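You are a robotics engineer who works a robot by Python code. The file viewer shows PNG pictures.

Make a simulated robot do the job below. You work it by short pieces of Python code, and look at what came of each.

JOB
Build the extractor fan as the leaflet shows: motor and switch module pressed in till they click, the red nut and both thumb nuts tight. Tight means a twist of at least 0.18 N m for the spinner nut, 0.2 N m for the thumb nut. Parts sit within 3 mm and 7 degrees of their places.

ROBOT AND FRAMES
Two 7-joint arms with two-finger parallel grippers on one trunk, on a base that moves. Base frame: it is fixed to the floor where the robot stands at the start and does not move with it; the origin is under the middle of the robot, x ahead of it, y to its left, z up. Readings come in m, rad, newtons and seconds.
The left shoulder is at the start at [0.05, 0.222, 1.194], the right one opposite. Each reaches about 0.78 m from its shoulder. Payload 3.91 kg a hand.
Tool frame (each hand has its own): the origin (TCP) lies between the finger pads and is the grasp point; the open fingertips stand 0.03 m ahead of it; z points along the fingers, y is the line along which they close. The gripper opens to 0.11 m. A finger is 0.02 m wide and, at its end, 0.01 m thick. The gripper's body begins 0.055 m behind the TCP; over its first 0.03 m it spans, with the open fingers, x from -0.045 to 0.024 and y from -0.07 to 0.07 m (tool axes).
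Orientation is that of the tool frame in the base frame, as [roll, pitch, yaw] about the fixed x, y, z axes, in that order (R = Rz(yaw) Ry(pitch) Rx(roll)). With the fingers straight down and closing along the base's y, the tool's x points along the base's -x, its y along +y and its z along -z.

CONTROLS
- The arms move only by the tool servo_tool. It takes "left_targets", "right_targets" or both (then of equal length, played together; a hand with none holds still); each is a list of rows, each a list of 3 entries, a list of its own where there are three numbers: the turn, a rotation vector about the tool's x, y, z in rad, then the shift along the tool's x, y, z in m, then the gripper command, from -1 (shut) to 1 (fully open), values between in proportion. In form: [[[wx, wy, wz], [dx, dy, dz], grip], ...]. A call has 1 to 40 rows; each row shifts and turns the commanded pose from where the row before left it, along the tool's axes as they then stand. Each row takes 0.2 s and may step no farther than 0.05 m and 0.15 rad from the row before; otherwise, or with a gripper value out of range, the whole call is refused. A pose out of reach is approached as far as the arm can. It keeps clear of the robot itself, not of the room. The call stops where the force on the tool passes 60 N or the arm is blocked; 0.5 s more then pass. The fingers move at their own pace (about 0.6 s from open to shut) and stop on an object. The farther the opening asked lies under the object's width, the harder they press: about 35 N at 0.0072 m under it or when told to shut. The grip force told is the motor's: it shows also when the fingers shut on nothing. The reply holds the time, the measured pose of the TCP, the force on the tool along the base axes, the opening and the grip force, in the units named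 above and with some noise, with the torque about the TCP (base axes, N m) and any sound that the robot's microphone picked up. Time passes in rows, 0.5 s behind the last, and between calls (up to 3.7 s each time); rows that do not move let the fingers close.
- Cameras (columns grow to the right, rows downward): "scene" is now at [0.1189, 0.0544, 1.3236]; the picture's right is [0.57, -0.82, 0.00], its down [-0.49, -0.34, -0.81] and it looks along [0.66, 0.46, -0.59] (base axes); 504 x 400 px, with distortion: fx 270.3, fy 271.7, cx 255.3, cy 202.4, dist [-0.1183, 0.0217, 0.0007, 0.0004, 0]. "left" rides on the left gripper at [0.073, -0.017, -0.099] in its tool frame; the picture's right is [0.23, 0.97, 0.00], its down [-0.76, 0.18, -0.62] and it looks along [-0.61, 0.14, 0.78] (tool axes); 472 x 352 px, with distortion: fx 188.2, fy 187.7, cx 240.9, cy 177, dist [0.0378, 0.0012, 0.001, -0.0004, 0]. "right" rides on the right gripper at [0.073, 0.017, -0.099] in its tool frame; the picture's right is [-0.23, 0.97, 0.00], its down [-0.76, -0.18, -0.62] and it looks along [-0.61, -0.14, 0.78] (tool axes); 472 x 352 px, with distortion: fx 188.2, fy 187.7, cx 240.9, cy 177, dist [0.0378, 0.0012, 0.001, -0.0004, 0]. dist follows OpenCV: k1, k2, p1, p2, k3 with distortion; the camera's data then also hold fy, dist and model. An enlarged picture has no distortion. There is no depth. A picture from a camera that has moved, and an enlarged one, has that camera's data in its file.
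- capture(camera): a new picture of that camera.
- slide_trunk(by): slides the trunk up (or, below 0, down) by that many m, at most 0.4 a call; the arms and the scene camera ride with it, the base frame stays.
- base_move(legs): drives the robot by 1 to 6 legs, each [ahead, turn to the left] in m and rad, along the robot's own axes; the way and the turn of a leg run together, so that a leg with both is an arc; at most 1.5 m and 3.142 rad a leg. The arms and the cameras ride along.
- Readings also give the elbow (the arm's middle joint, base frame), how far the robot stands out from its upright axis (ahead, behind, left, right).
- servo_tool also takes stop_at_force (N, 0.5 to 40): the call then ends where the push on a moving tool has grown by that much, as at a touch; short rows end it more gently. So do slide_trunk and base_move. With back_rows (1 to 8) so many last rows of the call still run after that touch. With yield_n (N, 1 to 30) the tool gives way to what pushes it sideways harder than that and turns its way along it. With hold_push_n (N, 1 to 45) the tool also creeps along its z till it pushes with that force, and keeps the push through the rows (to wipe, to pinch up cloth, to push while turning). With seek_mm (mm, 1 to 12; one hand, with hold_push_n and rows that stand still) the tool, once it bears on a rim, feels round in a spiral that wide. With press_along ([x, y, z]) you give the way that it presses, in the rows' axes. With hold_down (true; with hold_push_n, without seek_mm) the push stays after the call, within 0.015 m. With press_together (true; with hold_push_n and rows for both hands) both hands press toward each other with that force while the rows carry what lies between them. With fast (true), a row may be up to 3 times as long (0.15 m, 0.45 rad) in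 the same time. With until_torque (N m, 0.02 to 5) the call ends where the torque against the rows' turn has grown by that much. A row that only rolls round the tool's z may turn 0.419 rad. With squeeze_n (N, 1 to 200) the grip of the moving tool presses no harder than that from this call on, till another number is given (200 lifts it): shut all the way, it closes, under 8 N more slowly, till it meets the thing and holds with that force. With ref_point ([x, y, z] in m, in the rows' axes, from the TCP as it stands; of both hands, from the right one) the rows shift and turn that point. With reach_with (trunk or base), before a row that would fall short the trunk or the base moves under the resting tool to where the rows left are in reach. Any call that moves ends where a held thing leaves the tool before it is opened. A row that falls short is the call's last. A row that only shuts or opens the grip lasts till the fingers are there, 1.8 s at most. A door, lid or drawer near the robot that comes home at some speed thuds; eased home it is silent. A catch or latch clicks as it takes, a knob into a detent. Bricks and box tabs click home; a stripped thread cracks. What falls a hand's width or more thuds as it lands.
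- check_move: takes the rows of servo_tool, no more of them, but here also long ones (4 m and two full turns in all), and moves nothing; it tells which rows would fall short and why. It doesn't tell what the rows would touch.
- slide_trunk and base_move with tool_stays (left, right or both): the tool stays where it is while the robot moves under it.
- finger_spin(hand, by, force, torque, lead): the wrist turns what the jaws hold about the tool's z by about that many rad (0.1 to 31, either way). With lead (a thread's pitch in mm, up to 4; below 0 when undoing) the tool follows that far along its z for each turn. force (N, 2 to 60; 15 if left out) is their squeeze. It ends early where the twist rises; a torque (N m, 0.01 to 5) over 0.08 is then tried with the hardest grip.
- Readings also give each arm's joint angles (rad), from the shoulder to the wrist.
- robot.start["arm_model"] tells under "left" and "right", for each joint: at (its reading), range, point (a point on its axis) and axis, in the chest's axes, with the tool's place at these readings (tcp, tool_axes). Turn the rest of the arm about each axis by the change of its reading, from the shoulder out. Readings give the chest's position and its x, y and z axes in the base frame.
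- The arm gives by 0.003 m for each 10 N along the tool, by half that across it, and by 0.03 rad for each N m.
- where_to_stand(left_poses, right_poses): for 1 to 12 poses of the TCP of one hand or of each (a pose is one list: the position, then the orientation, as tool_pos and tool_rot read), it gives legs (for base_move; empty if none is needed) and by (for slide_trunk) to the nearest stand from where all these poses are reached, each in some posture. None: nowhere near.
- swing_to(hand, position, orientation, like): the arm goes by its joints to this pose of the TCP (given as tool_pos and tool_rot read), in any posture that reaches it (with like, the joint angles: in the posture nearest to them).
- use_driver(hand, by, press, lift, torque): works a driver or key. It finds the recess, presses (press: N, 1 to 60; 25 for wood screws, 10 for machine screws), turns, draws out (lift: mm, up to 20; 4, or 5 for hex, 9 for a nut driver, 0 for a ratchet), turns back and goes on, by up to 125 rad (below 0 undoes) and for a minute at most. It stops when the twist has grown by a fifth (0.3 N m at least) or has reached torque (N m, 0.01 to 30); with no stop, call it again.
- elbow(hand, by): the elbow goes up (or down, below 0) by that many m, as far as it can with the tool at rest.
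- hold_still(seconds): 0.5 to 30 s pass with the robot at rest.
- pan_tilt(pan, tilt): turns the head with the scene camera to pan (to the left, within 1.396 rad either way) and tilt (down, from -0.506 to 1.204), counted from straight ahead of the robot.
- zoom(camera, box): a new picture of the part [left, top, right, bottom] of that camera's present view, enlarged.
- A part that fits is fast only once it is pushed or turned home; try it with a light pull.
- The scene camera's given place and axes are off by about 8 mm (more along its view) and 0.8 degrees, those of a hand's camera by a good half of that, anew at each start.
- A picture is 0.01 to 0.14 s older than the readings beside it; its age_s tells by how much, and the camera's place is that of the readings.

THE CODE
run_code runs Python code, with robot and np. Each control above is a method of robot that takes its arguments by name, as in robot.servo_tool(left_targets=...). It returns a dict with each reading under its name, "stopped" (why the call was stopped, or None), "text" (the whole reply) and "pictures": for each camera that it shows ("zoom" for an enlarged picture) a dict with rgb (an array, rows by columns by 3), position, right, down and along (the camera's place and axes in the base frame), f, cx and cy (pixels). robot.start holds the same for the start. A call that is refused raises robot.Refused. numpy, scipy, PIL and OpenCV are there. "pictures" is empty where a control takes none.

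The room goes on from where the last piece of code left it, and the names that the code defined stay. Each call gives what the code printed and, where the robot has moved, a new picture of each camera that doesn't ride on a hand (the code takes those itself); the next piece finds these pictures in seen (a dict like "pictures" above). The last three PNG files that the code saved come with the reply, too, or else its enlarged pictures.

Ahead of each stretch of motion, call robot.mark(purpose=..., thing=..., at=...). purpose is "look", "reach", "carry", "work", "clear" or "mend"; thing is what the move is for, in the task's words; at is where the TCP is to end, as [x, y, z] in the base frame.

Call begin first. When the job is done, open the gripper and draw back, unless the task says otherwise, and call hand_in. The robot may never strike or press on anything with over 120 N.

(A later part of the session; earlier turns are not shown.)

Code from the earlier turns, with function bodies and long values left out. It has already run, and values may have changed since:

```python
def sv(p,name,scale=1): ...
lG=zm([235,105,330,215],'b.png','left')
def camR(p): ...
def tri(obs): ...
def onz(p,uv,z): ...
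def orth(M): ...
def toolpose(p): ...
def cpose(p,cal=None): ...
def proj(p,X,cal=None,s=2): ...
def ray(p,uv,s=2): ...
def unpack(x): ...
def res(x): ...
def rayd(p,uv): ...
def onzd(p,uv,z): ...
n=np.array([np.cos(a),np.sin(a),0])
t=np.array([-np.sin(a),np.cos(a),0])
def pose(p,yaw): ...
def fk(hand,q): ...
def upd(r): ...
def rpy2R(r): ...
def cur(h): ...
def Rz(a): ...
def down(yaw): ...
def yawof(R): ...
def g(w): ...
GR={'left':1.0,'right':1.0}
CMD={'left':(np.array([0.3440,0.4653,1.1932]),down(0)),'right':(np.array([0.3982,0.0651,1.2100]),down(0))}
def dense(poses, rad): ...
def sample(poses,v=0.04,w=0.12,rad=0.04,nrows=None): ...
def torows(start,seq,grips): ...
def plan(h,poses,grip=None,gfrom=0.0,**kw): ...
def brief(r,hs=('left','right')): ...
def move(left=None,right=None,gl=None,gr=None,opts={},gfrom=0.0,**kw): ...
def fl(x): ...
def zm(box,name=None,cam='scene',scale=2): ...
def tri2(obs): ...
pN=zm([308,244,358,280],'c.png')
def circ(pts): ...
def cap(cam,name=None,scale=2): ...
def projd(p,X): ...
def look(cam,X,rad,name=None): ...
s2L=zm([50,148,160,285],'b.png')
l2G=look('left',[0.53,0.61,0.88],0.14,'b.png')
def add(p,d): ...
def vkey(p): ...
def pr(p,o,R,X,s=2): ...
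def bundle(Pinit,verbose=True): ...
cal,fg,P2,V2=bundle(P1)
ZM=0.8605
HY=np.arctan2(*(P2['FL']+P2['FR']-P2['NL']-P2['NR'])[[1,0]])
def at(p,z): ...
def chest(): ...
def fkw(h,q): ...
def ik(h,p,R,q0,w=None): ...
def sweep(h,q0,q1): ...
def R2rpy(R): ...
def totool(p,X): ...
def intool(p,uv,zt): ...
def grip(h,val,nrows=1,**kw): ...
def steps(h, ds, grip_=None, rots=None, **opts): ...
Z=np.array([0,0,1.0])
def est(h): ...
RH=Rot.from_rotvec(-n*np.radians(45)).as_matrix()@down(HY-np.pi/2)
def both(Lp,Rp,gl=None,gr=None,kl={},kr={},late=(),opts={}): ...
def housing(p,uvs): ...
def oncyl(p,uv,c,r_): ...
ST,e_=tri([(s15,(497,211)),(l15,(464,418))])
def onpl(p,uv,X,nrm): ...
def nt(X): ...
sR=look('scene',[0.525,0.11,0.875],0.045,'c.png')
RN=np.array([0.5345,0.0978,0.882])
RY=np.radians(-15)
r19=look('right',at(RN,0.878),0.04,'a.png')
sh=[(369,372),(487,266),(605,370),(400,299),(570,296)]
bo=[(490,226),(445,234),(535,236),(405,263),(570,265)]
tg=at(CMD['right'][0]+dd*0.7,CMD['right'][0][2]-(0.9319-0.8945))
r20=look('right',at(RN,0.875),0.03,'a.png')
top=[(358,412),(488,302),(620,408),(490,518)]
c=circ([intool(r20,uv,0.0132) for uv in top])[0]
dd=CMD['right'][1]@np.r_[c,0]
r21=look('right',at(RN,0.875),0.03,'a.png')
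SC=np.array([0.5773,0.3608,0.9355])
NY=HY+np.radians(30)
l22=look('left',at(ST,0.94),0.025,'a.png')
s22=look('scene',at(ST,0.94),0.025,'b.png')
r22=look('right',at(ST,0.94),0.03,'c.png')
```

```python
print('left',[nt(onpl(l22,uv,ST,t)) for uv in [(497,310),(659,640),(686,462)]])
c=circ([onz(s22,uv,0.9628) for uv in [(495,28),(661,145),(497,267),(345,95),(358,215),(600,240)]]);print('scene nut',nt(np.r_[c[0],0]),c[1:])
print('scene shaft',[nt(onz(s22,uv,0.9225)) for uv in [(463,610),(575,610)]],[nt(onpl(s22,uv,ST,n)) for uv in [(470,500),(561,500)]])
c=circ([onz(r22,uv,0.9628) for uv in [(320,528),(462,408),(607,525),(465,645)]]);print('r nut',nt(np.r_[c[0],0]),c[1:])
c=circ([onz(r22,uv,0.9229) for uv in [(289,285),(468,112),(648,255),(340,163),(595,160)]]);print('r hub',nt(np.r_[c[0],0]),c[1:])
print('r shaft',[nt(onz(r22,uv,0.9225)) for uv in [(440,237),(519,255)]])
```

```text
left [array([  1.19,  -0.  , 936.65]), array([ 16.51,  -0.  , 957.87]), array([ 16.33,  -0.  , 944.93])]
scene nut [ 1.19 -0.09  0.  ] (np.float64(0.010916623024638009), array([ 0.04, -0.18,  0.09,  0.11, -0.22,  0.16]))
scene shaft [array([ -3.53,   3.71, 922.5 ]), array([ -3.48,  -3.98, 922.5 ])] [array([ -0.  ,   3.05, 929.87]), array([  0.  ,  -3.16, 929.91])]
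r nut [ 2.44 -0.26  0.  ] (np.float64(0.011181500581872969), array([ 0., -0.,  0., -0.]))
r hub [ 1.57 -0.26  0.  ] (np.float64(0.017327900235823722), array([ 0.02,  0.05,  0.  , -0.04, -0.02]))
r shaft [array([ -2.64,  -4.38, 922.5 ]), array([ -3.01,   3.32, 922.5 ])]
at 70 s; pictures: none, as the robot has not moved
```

```python
robot.mark(purpose='carry',thing='red nut',at=fl(at(SC,0.967)))
r=steps('right',[-0.0013*n-0.002*Z,-0.003*Z]+[-0.0015*Z]*6,stop_at_force=4)
print(est('right'))
l23=look('left',at(ST,0.94),0.025,'a.png')
s23=look('scene',at(ST,0.94),0.025,'b.png')
```

```text
t 71.9 stopped: None
right [0.576  0.3609 0.9612] yaw 41.12 z [ 0.0057 -0.0051 -1.    ] err mm [-0.   0.4  0.2] F [-0.3, -0.3, -1.0] M [-0.03, -0.04, -0.02] open 0.0268 gf 34.9 q [1.677, 0.106, -1.852, 1.429, -1.428, 1.325, -2.379] elb [0.5324, 0.0859, 1.2192]
  * left_still pressing with : 12
  * right joints allow a turn about the tool's z of : [5.76, -0.524]
(array([0.5761, 0.3602, 0.9616]), array([[-0.7529, -0.6581,  0.0058],
       [-0.6581,  0.7529, -0.0047],
       [-0.0013, -0.0074, -1.    ]]))
at 72 s; pictures: scene, a.png, b.png
```

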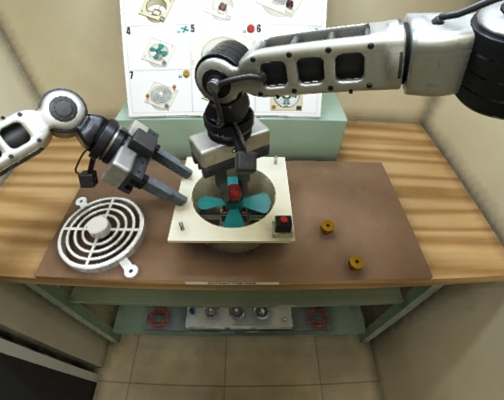

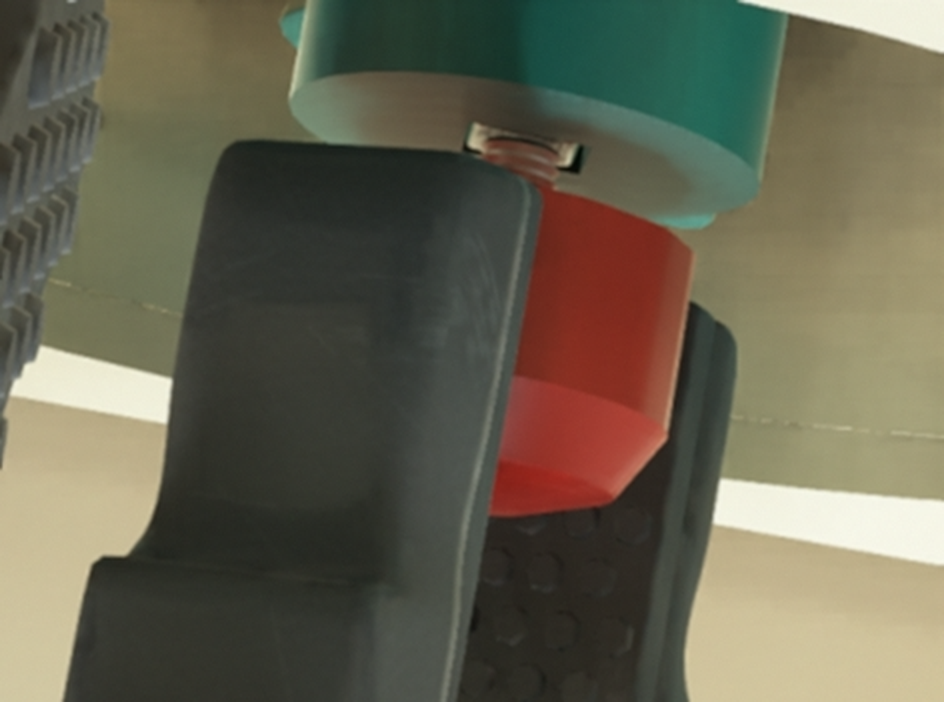

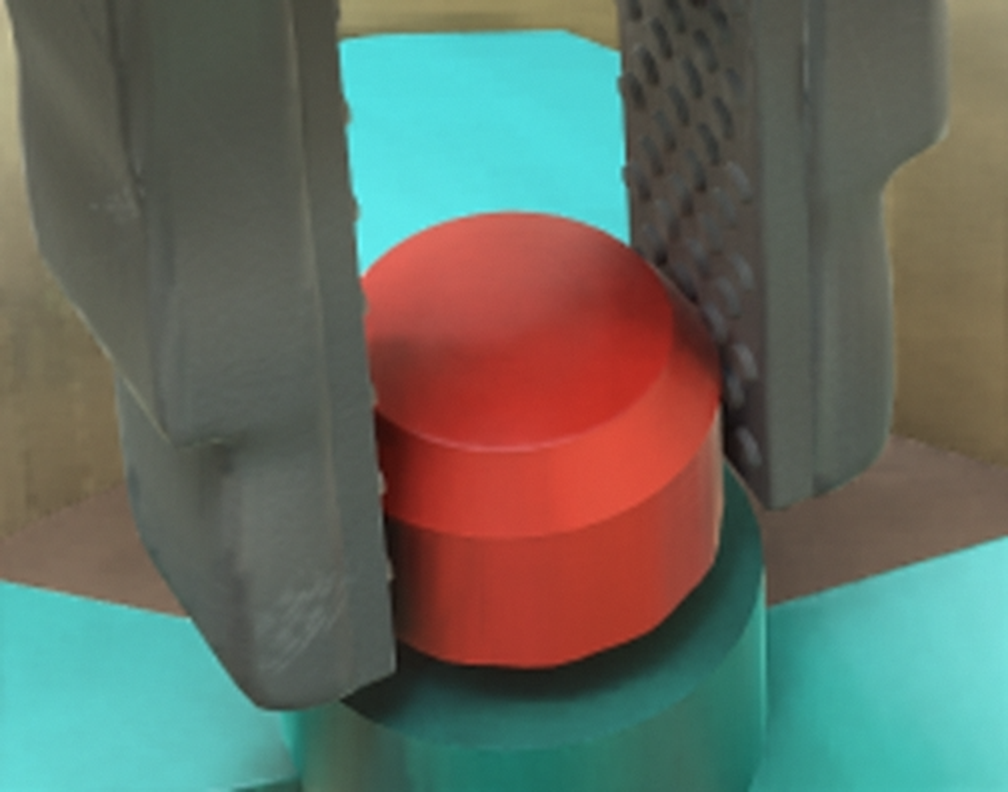

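```python
r=steps('right',[0.0004*n-0.001*Z]+[-0.001*Z]*7,stop_at_force=4)
print(est('right'))
l24=look('left',at(ST,0.94),0.025,'a.png')
s24=look('scene',at(ST,0.94),0.025,'b.png')
```

```text
t 73.4 stopped: stopped in row 5 (right hand): the force on the tool changed by as much as was asked; the commanded pose now lies on the row's line, as far along as the tool got
right [0.5764 0.3603 0.96  ] yaw 41.06 z [ 0.0021 -0.0069 -1.    ] err mm [-0.  -0.3  0. ] F [-1.9, -2.2, 2.8] M [0.01, 0.05, -0.04] open 0.0268 gf 35.2 q [1.672, 0.105, -1.854, 1.422, -1.428, 1.323, -2.384] elb [0.5328, 0.0844, 1.2191]
  * left_still pressing with : 12
  * right joints allow a turn about the tool's z of : [5.76, -0.524]
  * stopped in row 5 (right hand) : the force on the tool changed by as much as was asked; the commanded pose now lies on the row's line, as far along as the tool got
(array([0.5768, 0.3603, 0.9601]), array([[-0.7532, -0.6578,  0.0029],
       [-0.6578,  0.7532, -0.0054],
       [ 0.0013, -0.0059, -1.    ]]))
at 73 s; pictures: scene, a.png, b.png
```

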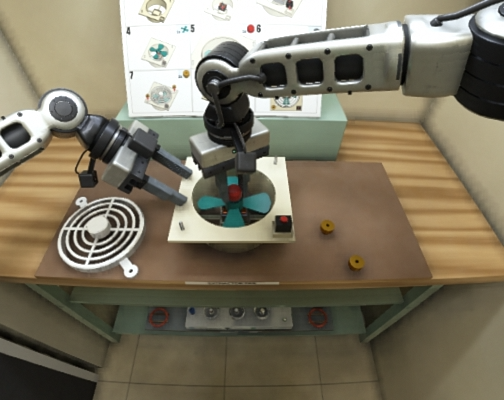

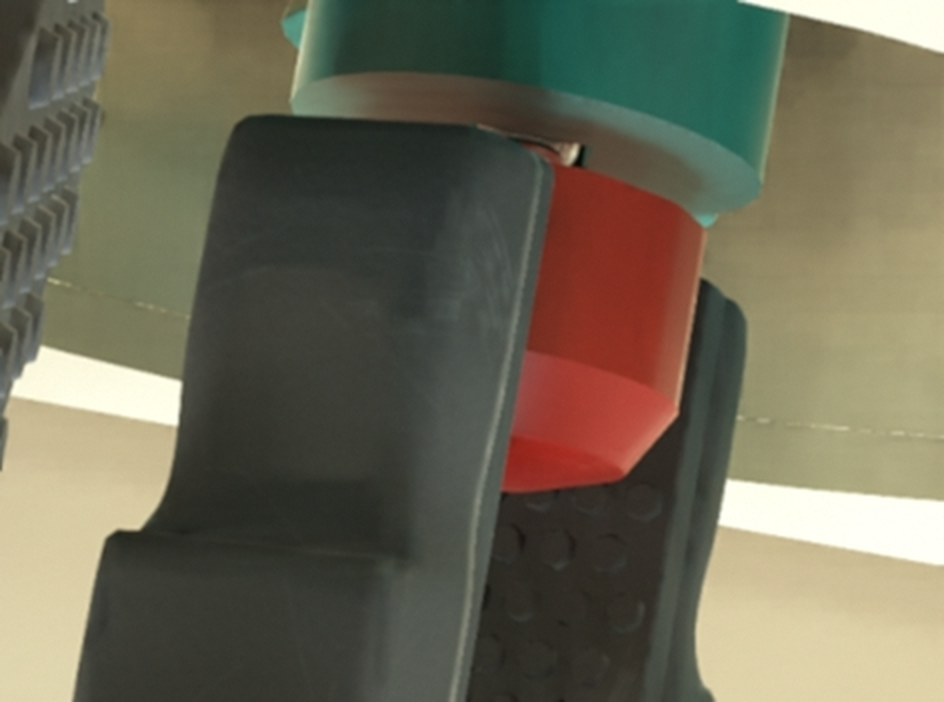

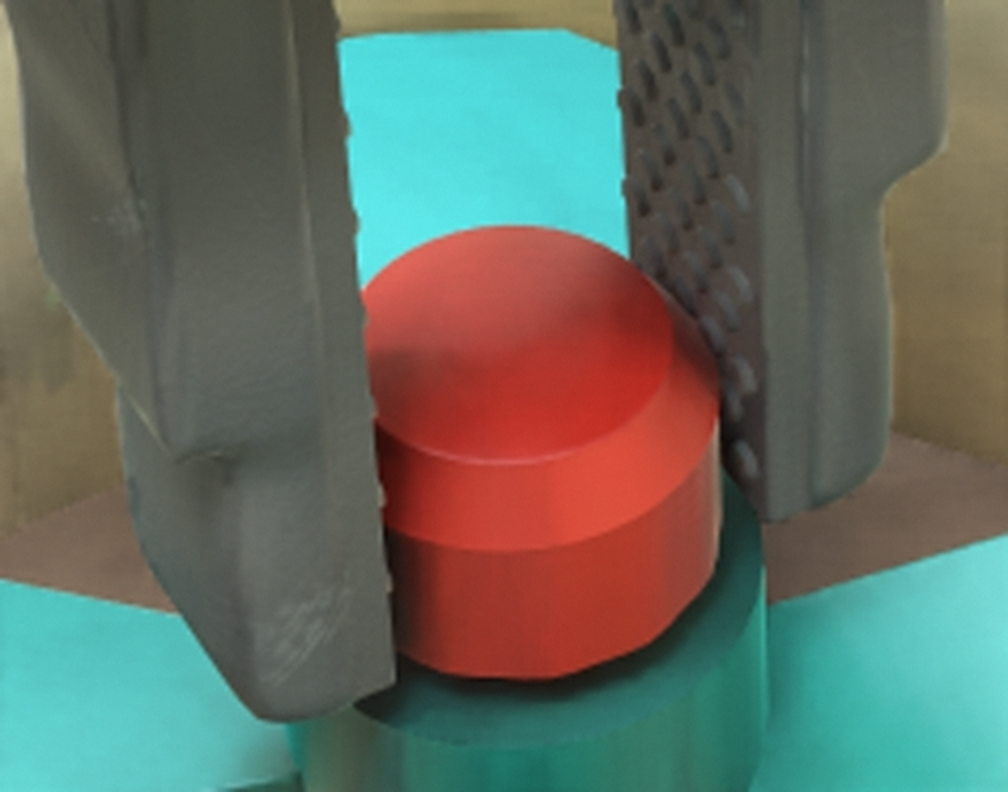

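```python
robot.mark(purpose='work',thing='red nut',at=fl(at(SC,0.956)))
r=upd(robot.finger_spin(hand='right',by=6.3,force=15,torque=0.27,lead=1.0));brief(r)
print(est('right'))
l25=look('left',at(ST,0.94),0.025,'a.png')
s25=look('scene',at(ST,0.94),0.025,'b.png')
r25=look('right',at(ST,0.94),0.03,'c.png')
```

```text
t 85.2 stopped: None
left [0.5606 0.4636 0.9623] yaw -78.82 z [ 0.1388 -0.6988 -0.7017] err mm [-2.   2.5 -0.1] F [-1.9, 3.8, 12.1] M [-0.1, 0.19, -0.07] open 0.0556 gf 0.1 q [0.962, 0.894, -1.072, 1.719, 1.84, -1.119, -0.976] elb [0.2779, 0.7242, 1.0879]
right [0.5754 0.3608 0.9579] yaw -138.75 z [ 0.002  -0.0083 -1.    ] err mm [-1.   0.2 -2.1] F [0.0, -0.3, -0.4] M [0.0, 0.02, 0.0] open 0.0425 gf 0.1 q [1.691, 0.098, -1.881, 1.422, -1.403, 1.304, 0.752] elb [0.5307, 0.0881, 1.2232]
  * left_mean force : [-1.41, 4.15, 12.55]
  * left_still pressing with : 12
  * right_mean force : [-0.31, -0.35, -0.95]
  * fingers rolled : 6.301
  * strokes : 3
(array([0.576 , 0.3601, 0.9588]), array([[ 0.7511,  0.6602,  0.001 ],
       [ 0.6602, -0.751 , -0.0084],
       [-0.0048,  0.0069, -1.    ]]))
at 85 s; pictures: scene, a.png, b.png, c.png
```

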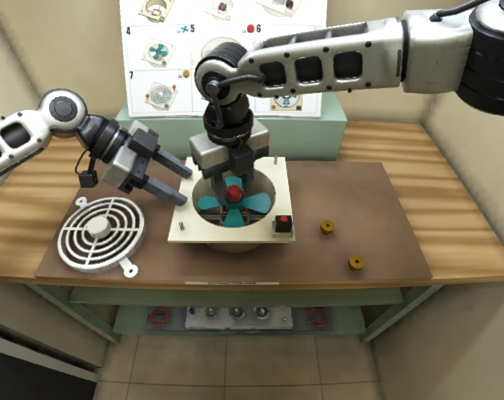

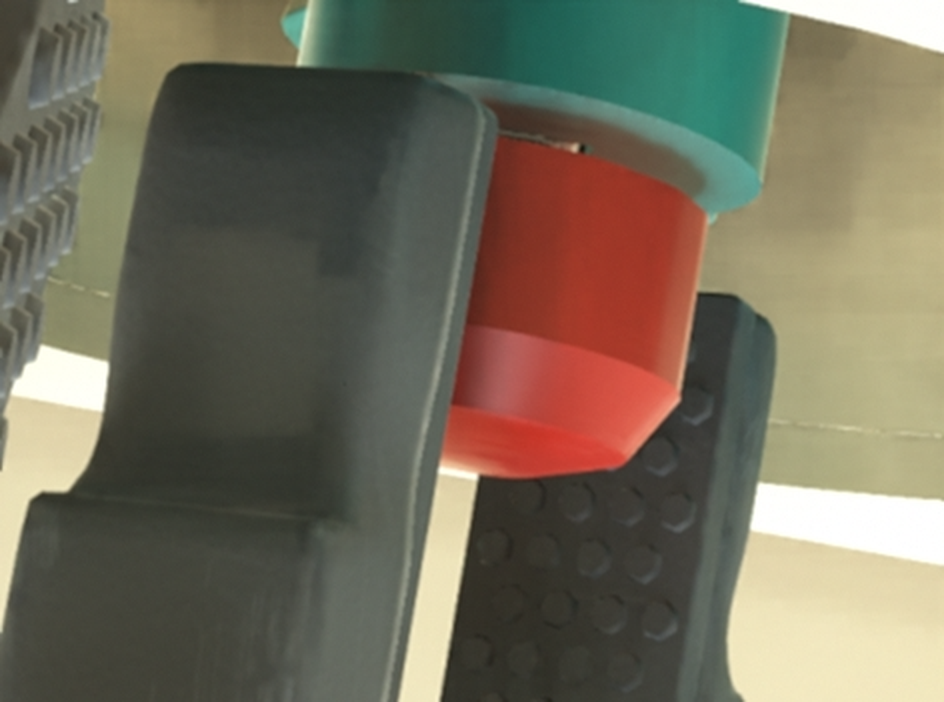

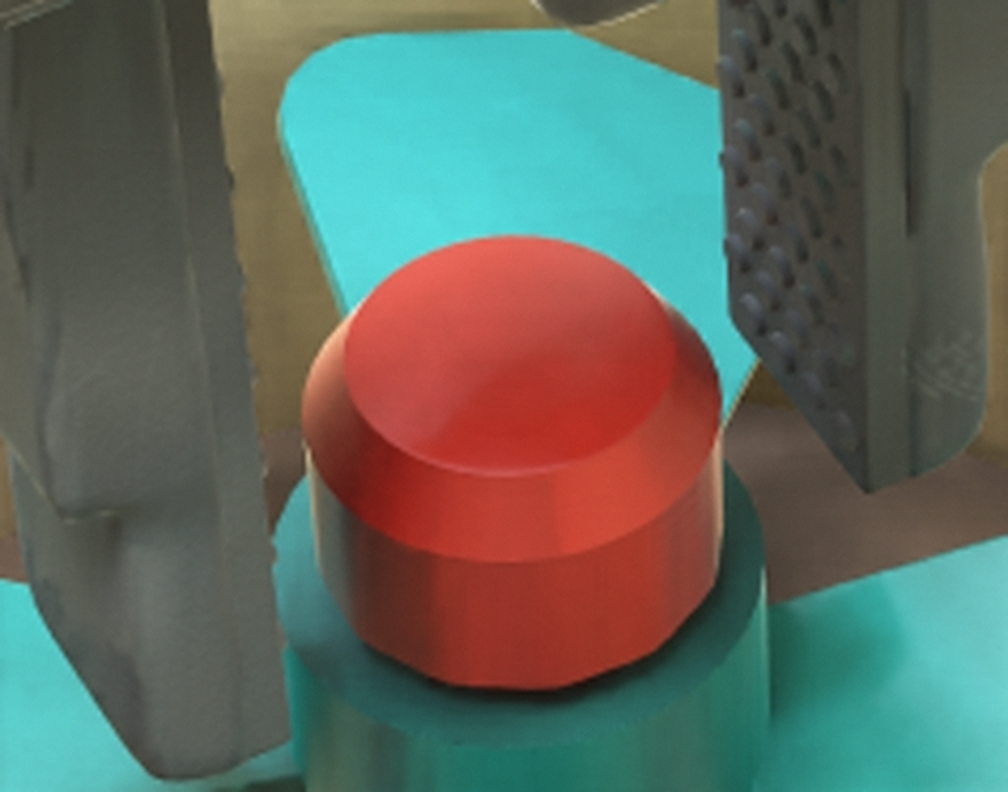

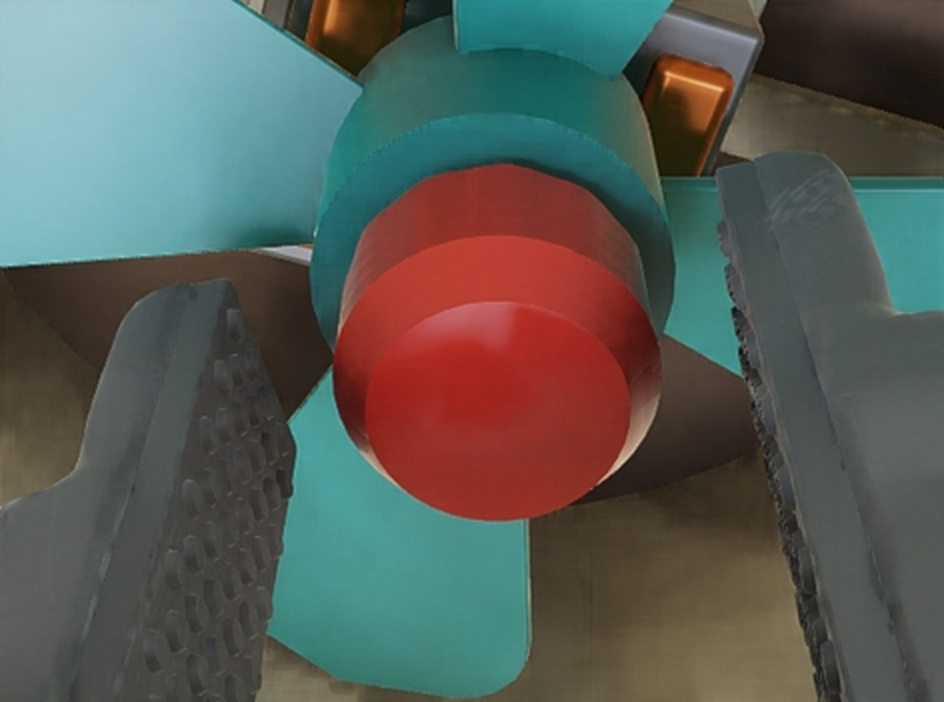

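```python
r=upd(robot.finger_spin(hand='right',by=26,force=15,torque=0.27,lead=1.0));brief(r)
print(est('right'))
l26=look('left',at(ST,0.94),0.025,'a.png')
s26=look('scene',at(ST,0.94),0.025,'b.png')
r26=look('right',at(ST,0.94),0.03,'c.png')
print(r['text'][-500:])
```

```text
t 139.5 stopped: the twist at the wrist rose to the torque asked for
left [0.5611 0.4621 0.9617] yaw -78.59 z [ 0.1453 -0.7018 -0.6974] err mm [-1.5  1.  -0.7] F [-0.9, -0.3, 13.1] M [-0.23, 0.21, -0.04] open 0.0555 gf 0.1 q [0.958, 0.892, -1.07, 1.721, 1.841, -1.114, -0.976] elb [0.2775, 0.7273, 1.086]
right [0.577  0.3601 0.9557] yaw -93.83 z [ 0.0016 -0.0001 -1.    ] err mm [ 0.6 -0.5 -4.3] F [-0.5, 0.3, 0.7] M [-0.03, 0.03, 0.02] open 0.0426 gf 0.1 q [1.517, 0.138, -1.656, 1.424, -1.611, 1.471, -0.019] elb [0.5304, 0.076, 1.175]
  * left_mean force : [-0.46, 0.15, 12.42]
  * left_still pressing with : 12
  * right_mean force : [-0.51, -0.14, -0.05]
  * fingers rolled : 19.007
  * strokes : 10
(array([0.5778, 0.3597, 0.9559]), array([[ 0.0673,  0.9977,  0.0001],
       [ 0.9977, -0.0673, -0.0016],
       [-0.0016,  0.0002, -1.    ]]))
.1
right_joint angles: [1.517, 0.138, -1.656, 1.424, -1.611, 1.471, -0.019]
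right_elbow: [0.5304, 0.076, 1.175]
trunk travel left (down, up): [-0.435, 0.047]
robot x, y, heading: [0.1477, 0.2494, 0.191]
stands out: [0.505, 0.293, 0.515, 0.301]
chest position: [0.1448, 0.2486, 1.1927]
chest axes: [[0.9818, 0.1899, 0.0009], [-0.1899, 0.9818, 0.0002], [-0.0009, -0.0004, 1.0]]
head pan, tilt: [0.0, 0.848]
fingers rolled: 19.007
strokes: 10
stopped: the twist at the wrist rose to the torque asked for
at 140 s; pictures: scene, a.png, b.png, c.png
```

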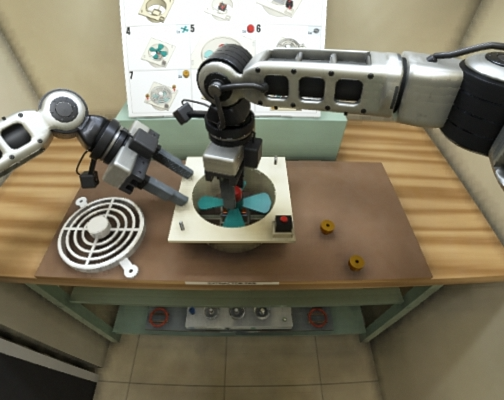

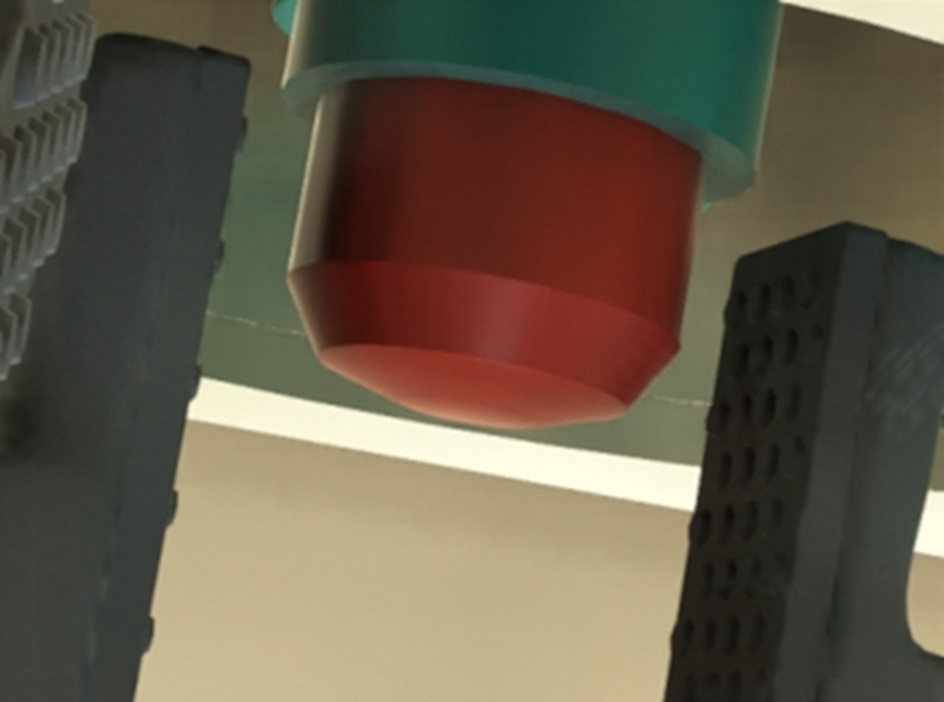

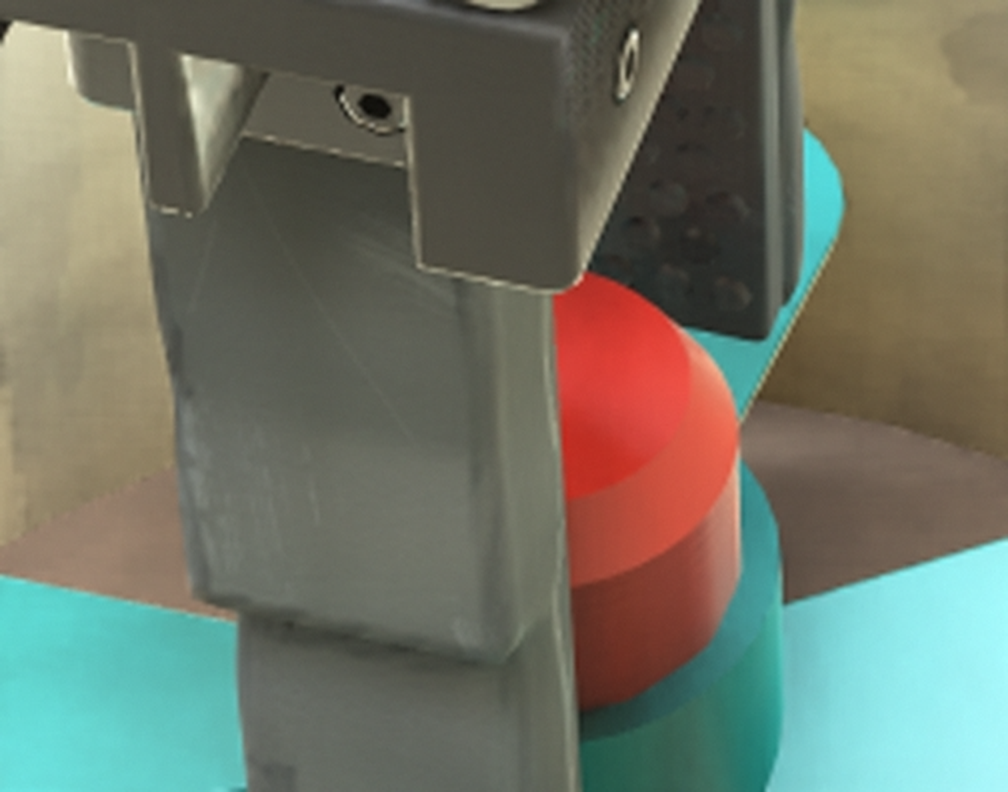

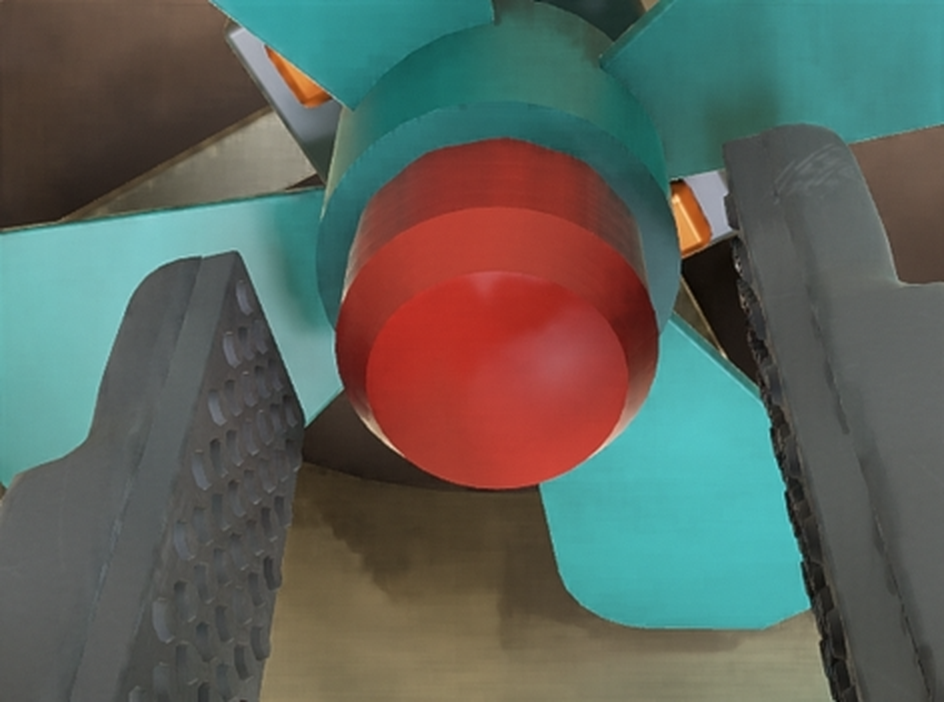

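```python
sG=zm([50,190,160,285],'a.png')
sN=zm([310,212,375,278],'b.png')
GC=(P2['gholeN']+P2['gholeF'])/2;print(GC,np.linalg.norm(P2['gholeN']-P2['gholeF']),np.degrees(np.arctan2(*(P2['gholeF']-P2['gholeN'])[[1,0]])))
for o in ([(s2L,(692,464)),(l2G,(372,231)),(lG,(298,298))],[(s2L,(309,465)),(l2G,(664,377)),(lG,(625,307))],[(s2L,(418,635)),(l2G,(606,129)),(lG,(490,148))],[(s2L,(563,322)),(l2G,(461,440)),(lG,(436,433))]):
    print(tri(o))
print('rim outer',circ([onz(l2G,uv,0.875) for uv in [(317,285),(734,250),(520,497),(380,440),(680,410)]]))
print('knob',circ([onz(l2G,uv,0.8913) for uv in [(474,313),(578,313),(526,369),(526,259)]]))
T2=np.array([0.5107,0.1295,0.881])
print([oncyl(pN,uv,T2,0.013)[2] for uv in [(380,451),(365,512)]])
```

```text
[0.4867 0.6048 0.8657] 0.22421249683399508 56.181630461655814
(array([0.5004, 0.5425, 0.8733]), [np.float64(0.7), np.float64(0.8), np.float64(1.3)])
(array([0.4754, 0.6731, 0.8709]), [np.float64(0.9), np.float64(0.9), np.float64(0.9)])
(array([0.4231, 0.5937, 0.875 ]), [np.float64(0.6), np.float64(0.6), np.float64(0.6)])
(array([0.5475, 0.617 , 0.8773]), [np.float64(1.0), np.float64(0.3), np.float64(0.7)])
rim outer (array([0.4873, 0.6056]), np.float64(0.08354104328974152), array([-0.29,  0.48,  0.32,  0.2 , -0.73]))
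knob (array([0.4877, 0.6059]), np.float64(0.020143730112986407), array([ 0.15,  0.15, -0.14, -0.16]))
[np.float64(0.8812037370221197), np.float64(0.8713212876210739)]
at 140 s; pictures: a.png, b.png
```

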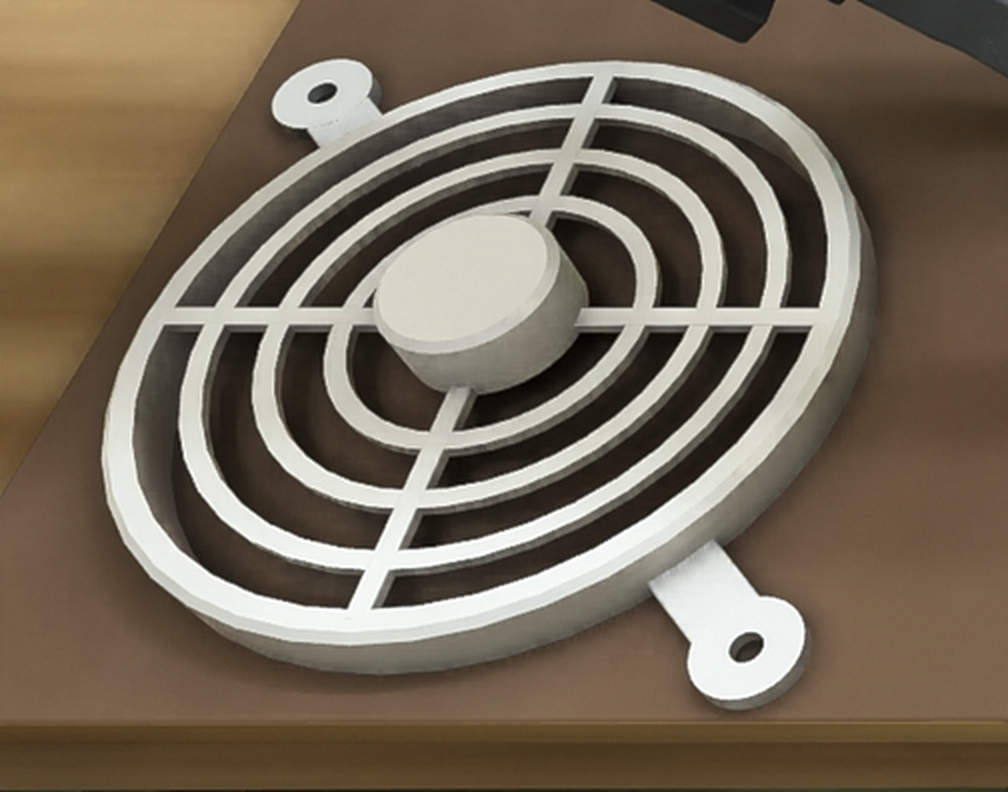

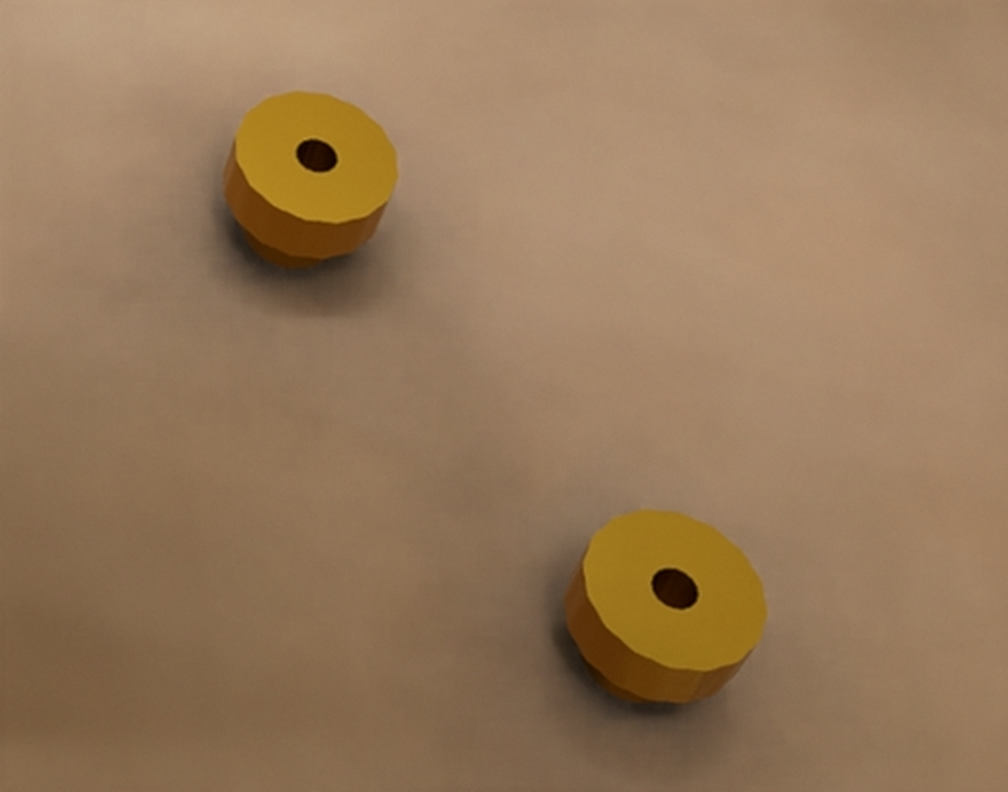

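```python
print(onz(sG,(746,646),0.8657),onz(sG,(322,93),0.8657),onz(sN,(675,588),0.881),onz(sN,(317,155),0.881))
CMD['left']=(est('left')[0]-0.003*Z,RH);e_=est('right');CMD['right']=(e_[0],down(yawof(e_[1])))
GC=np.array([0.4870,0.6052,0.891]);GY=np.radians(56.2-90);TY=np.radians(-15)
Lp=[(CMD['left'][0]+0.035*Z+0.005*t,RH),(at(GC,0.99),down(GY)),(at(GC,0.94),down(GY))]
Rp=[(at(CMD['right'][0],1.035),CMD['right'][1]),(at(T2,1.03),down(TY)),(at(T2,0.935),down(TY))]
kl=dict(v=0.035,w=0.14,rad=0.025);kr=dict(v=0.04,w=0.14,rad=0.035)
print(robot.check_move(left_targets=plan('left',Lp,**kl)[0])['text'],robot.check_move(right_targets=plan('right',Rp,**kr)[0])['text'])
for (p,R),(p2,R2) in zip(plan('left',Lp,**kl)[1],plan('right',Rp,**kr)[1]): print(nt(p),round(np.degrees(yawof(R))),nt(p2),round(np.degrees(yawof(R2))))
```

```text
[0.424  0.5122 0.8657] [0.5491 0.6991 0.8657] [0.5106 0.1287 0.881 ] [0.5793 0.181  0.881 ]
every row is in reach every row is in reach
[  4.25 103.11 967.4 ] -79 [  0.51  -1.89 965.65] -94
[  2.36 112.57 989.43] -76 [  0.51  -1.89 994.87] -94
[ -3.39 132.28 993.11] -69 [  -5.02  -12.51 1028.72] -90
[ -9.14 151.4  992.63] -63 [ -15.97  -33.59 1034.25] -82
[-14.89 170.52 992.15] -58 [ -26.93  -54.66 1033.76] -74
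[-20.65 189.63 991.68] -52 [ -37.88  -75.74 1033.26] -66
[-26.4  208.75 991.2 ] -47 [ -48.84  -96.81 1032.77] -59
[-32.15 227.87 990.72] -42 [ -59.79 -117.89 1032.27] -51
[-37.9  246.98 986.9 ] -37 [ -70.75 -138.96 1031.78] -43
[-40.8  256.62 963.31] -34 [ -81.7  -160.04 1031.28] -35
[-40.8  256.62 945.83] -34 [ -92.66 -181.11 1030.79] -27
[-40.8  256.62 940.  ] -34 [-103.61 -202.18 1025.56] -20
at 140 s; pictures: scene
```

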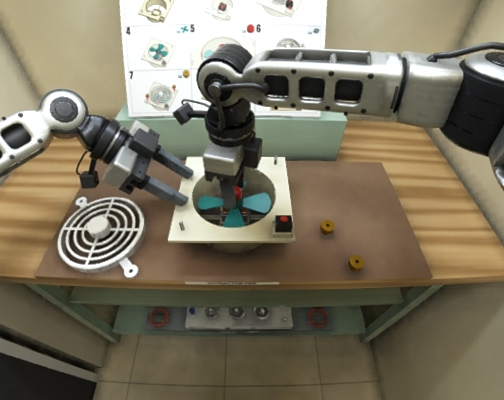

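```python
robot.mark(purpose='reach',thing='grille (left hand) and thumb nut (right hand)',at=fl(at(GC,0.94)))
r=both(Lp,Rp,gl=g(0.062),gr=g(0.043),kl=kl,kr=kr)
print(est('left'),est('right'))
l27=look('left',at(GC,0.885),0.05,'a.png')
cap('left','b.png')
s27=zm([160,148,300,255],'c.png')
r27=look('right',at(T2,0.878),0.03)
```

```text
t 143.1 stopped: None
left [0.4861 0.604  0.9375] yaw -33.67 z [ 0.0002 -0.0033 -1.    ] err mm [-0.9 -1.2 -2.5] F [-0.5, -0.1, -0.3] M [0.0, 0.01, -0.02] open 0.0625 gf 0.0 q [1.148, 1.108, -1.283, 1.937, 1.37, -1.548, 0.024] elb [0.2397, 0.756, 1.1354]
right [0.5105 0.1286 0.9333] yaw -14.93 z [-0.0009 -0.0035 -1.    ] err mm [-0.2 -0.9 -1.7] F [0.2, 0.6, 0.1] M [0.0, 0.01, 0.01] open 0.0426 gf 0.2 q [1.415, 0.958, -1.665, 2.225, -1.778, 1.456, -1.407] elb [0.4637, -0.1527, 1.161]
  * left joints allow a turn about the tool's z of : [2.967, -2.967]
  * right joints allow a turn about the tool's z of : [4.363, -1.571]
(array([0.4863, 0.6049, 0.9375]), array([[-0.8313,  0.5559,  0.0005],
       [ 0.5559,  0.8313, -0.004 ],
       [-0.0026, -0.0031, -1.    ]])) (array([0.5095, 0.1285, 0.9341]), array([[-0.9665,  0.2568, -0.    ],
       [ 0.2568,  0.9664, -0.0043],
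       [-0.0011, -0.0042, -1.    ]]))
at 143 s; pictures: scene, a.png, b.png, c.png
```

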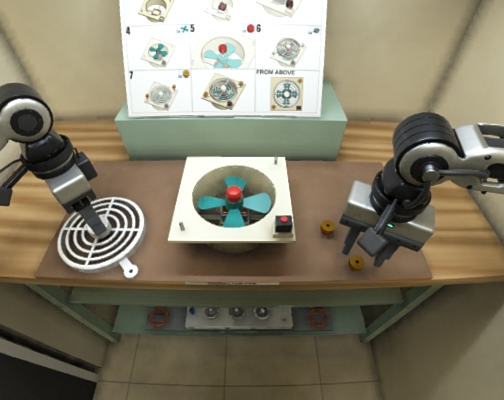

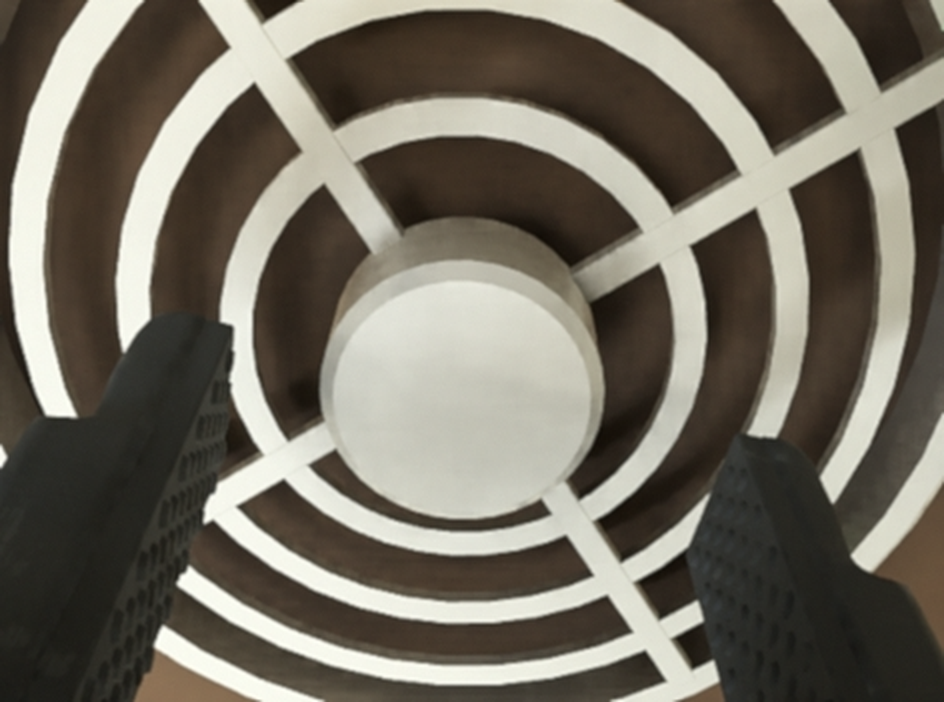

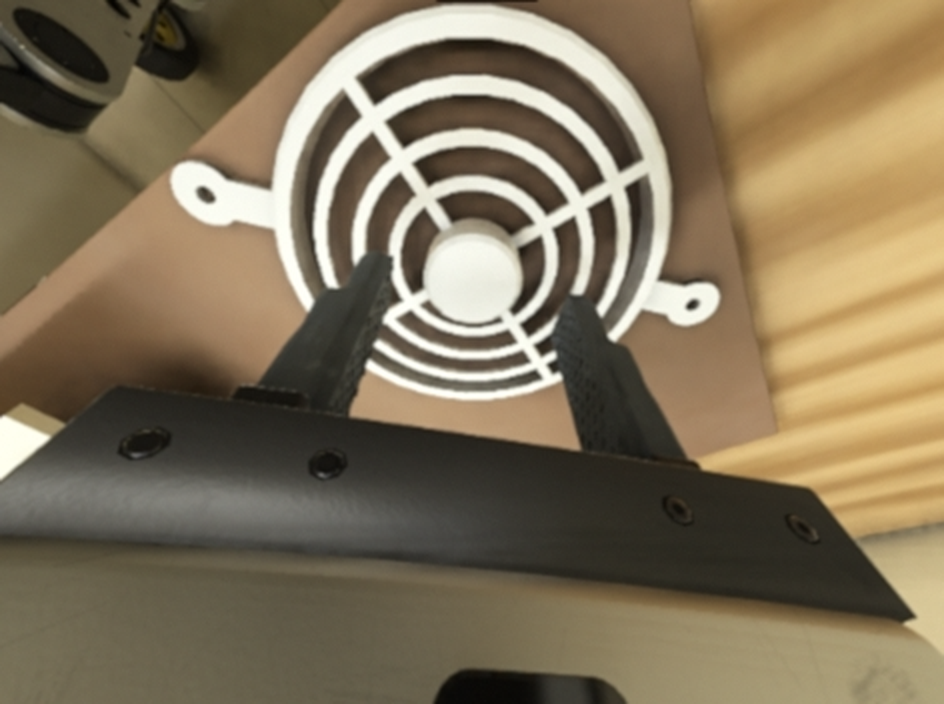

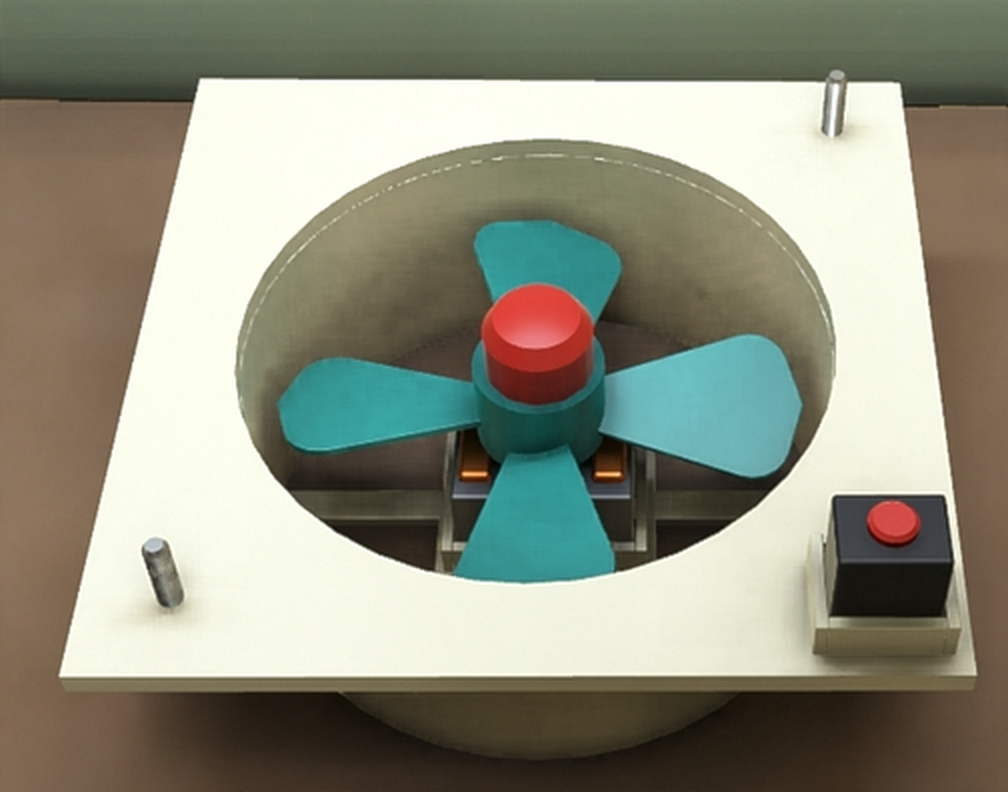

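```python
sv(r27,'a.png',2)
for o in ([(l27,(667,238)),(sG,(437,439))],[(l27,(766,182)),(sG,(412,498))],[(l27,(871,121)),(sG,(385,559))],[(l27,(329,157)),(sG,(638,317))],[(l27,(260,51)),(sG,(705,317))],[(l27,(575,517)),(sG,(549,204))]): print(tri(o))
for z in (0.890,0.8915,0.893): print(z,circ([onz(l27,uv,z) for uv in [(333,400),(462,280),(591,402),(460,515)]]))
for z in (0.874,0.8755,0.877): print(z,np.mean([onz(l27,uv,z) for uv in [(667,238),(329,157),(575,517),(285,461)]],0))
l27a=zm([75,70,130,122],'b.png','left');l27b=zm([320,128,372,174],'c.png','left')
```

```text
(array([0.4881, 0.6401, 0.8273]), [np.float64(10.8), np.float64(10.8)])
(array([0.4917, 0.6642, 0.7928]), [np.float64(15.9), np.float64(15.9)])
(array([0.4977, 0.6971, 0.7465]), [np.float64(21.1), np.float64(21.1)])
(array([0.4774, 0.585 , 0.8633]), [np.float64(22.0), np.float64(22.0)])
(array([0.47  , 0.575 , 0.8642]), [np.float64(33.4), np.float64(33.4)])
(array([0.5201, 0.6106, 0.8777]), [np.float64(0.7), np.float64(0.7)])
0.89 (array([0.489 , 0.6027]), np.float64(0.018735905108374726), array([-0.04,  0.04, -0.04,  0.04]))
0.8915 (array([0.4883, 0.603 ]), np.float64(0.018539542156960718), array([-0.04,  0.04, -0.04,  0.04]))
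0.893 (array([0.4876, 0.6033]), np.float64(0.018343179205533102), array([-0.04,  0.04, -0.04,  0.04]))
0.874 [0.4887 0.6029 0.874 ]
0.8755 [0.4881 0.6032 0.8755]
0.877 [0.4874 0.6035 0.877 ]
at 143 s; pictures: a.png, b.png, c.png
```

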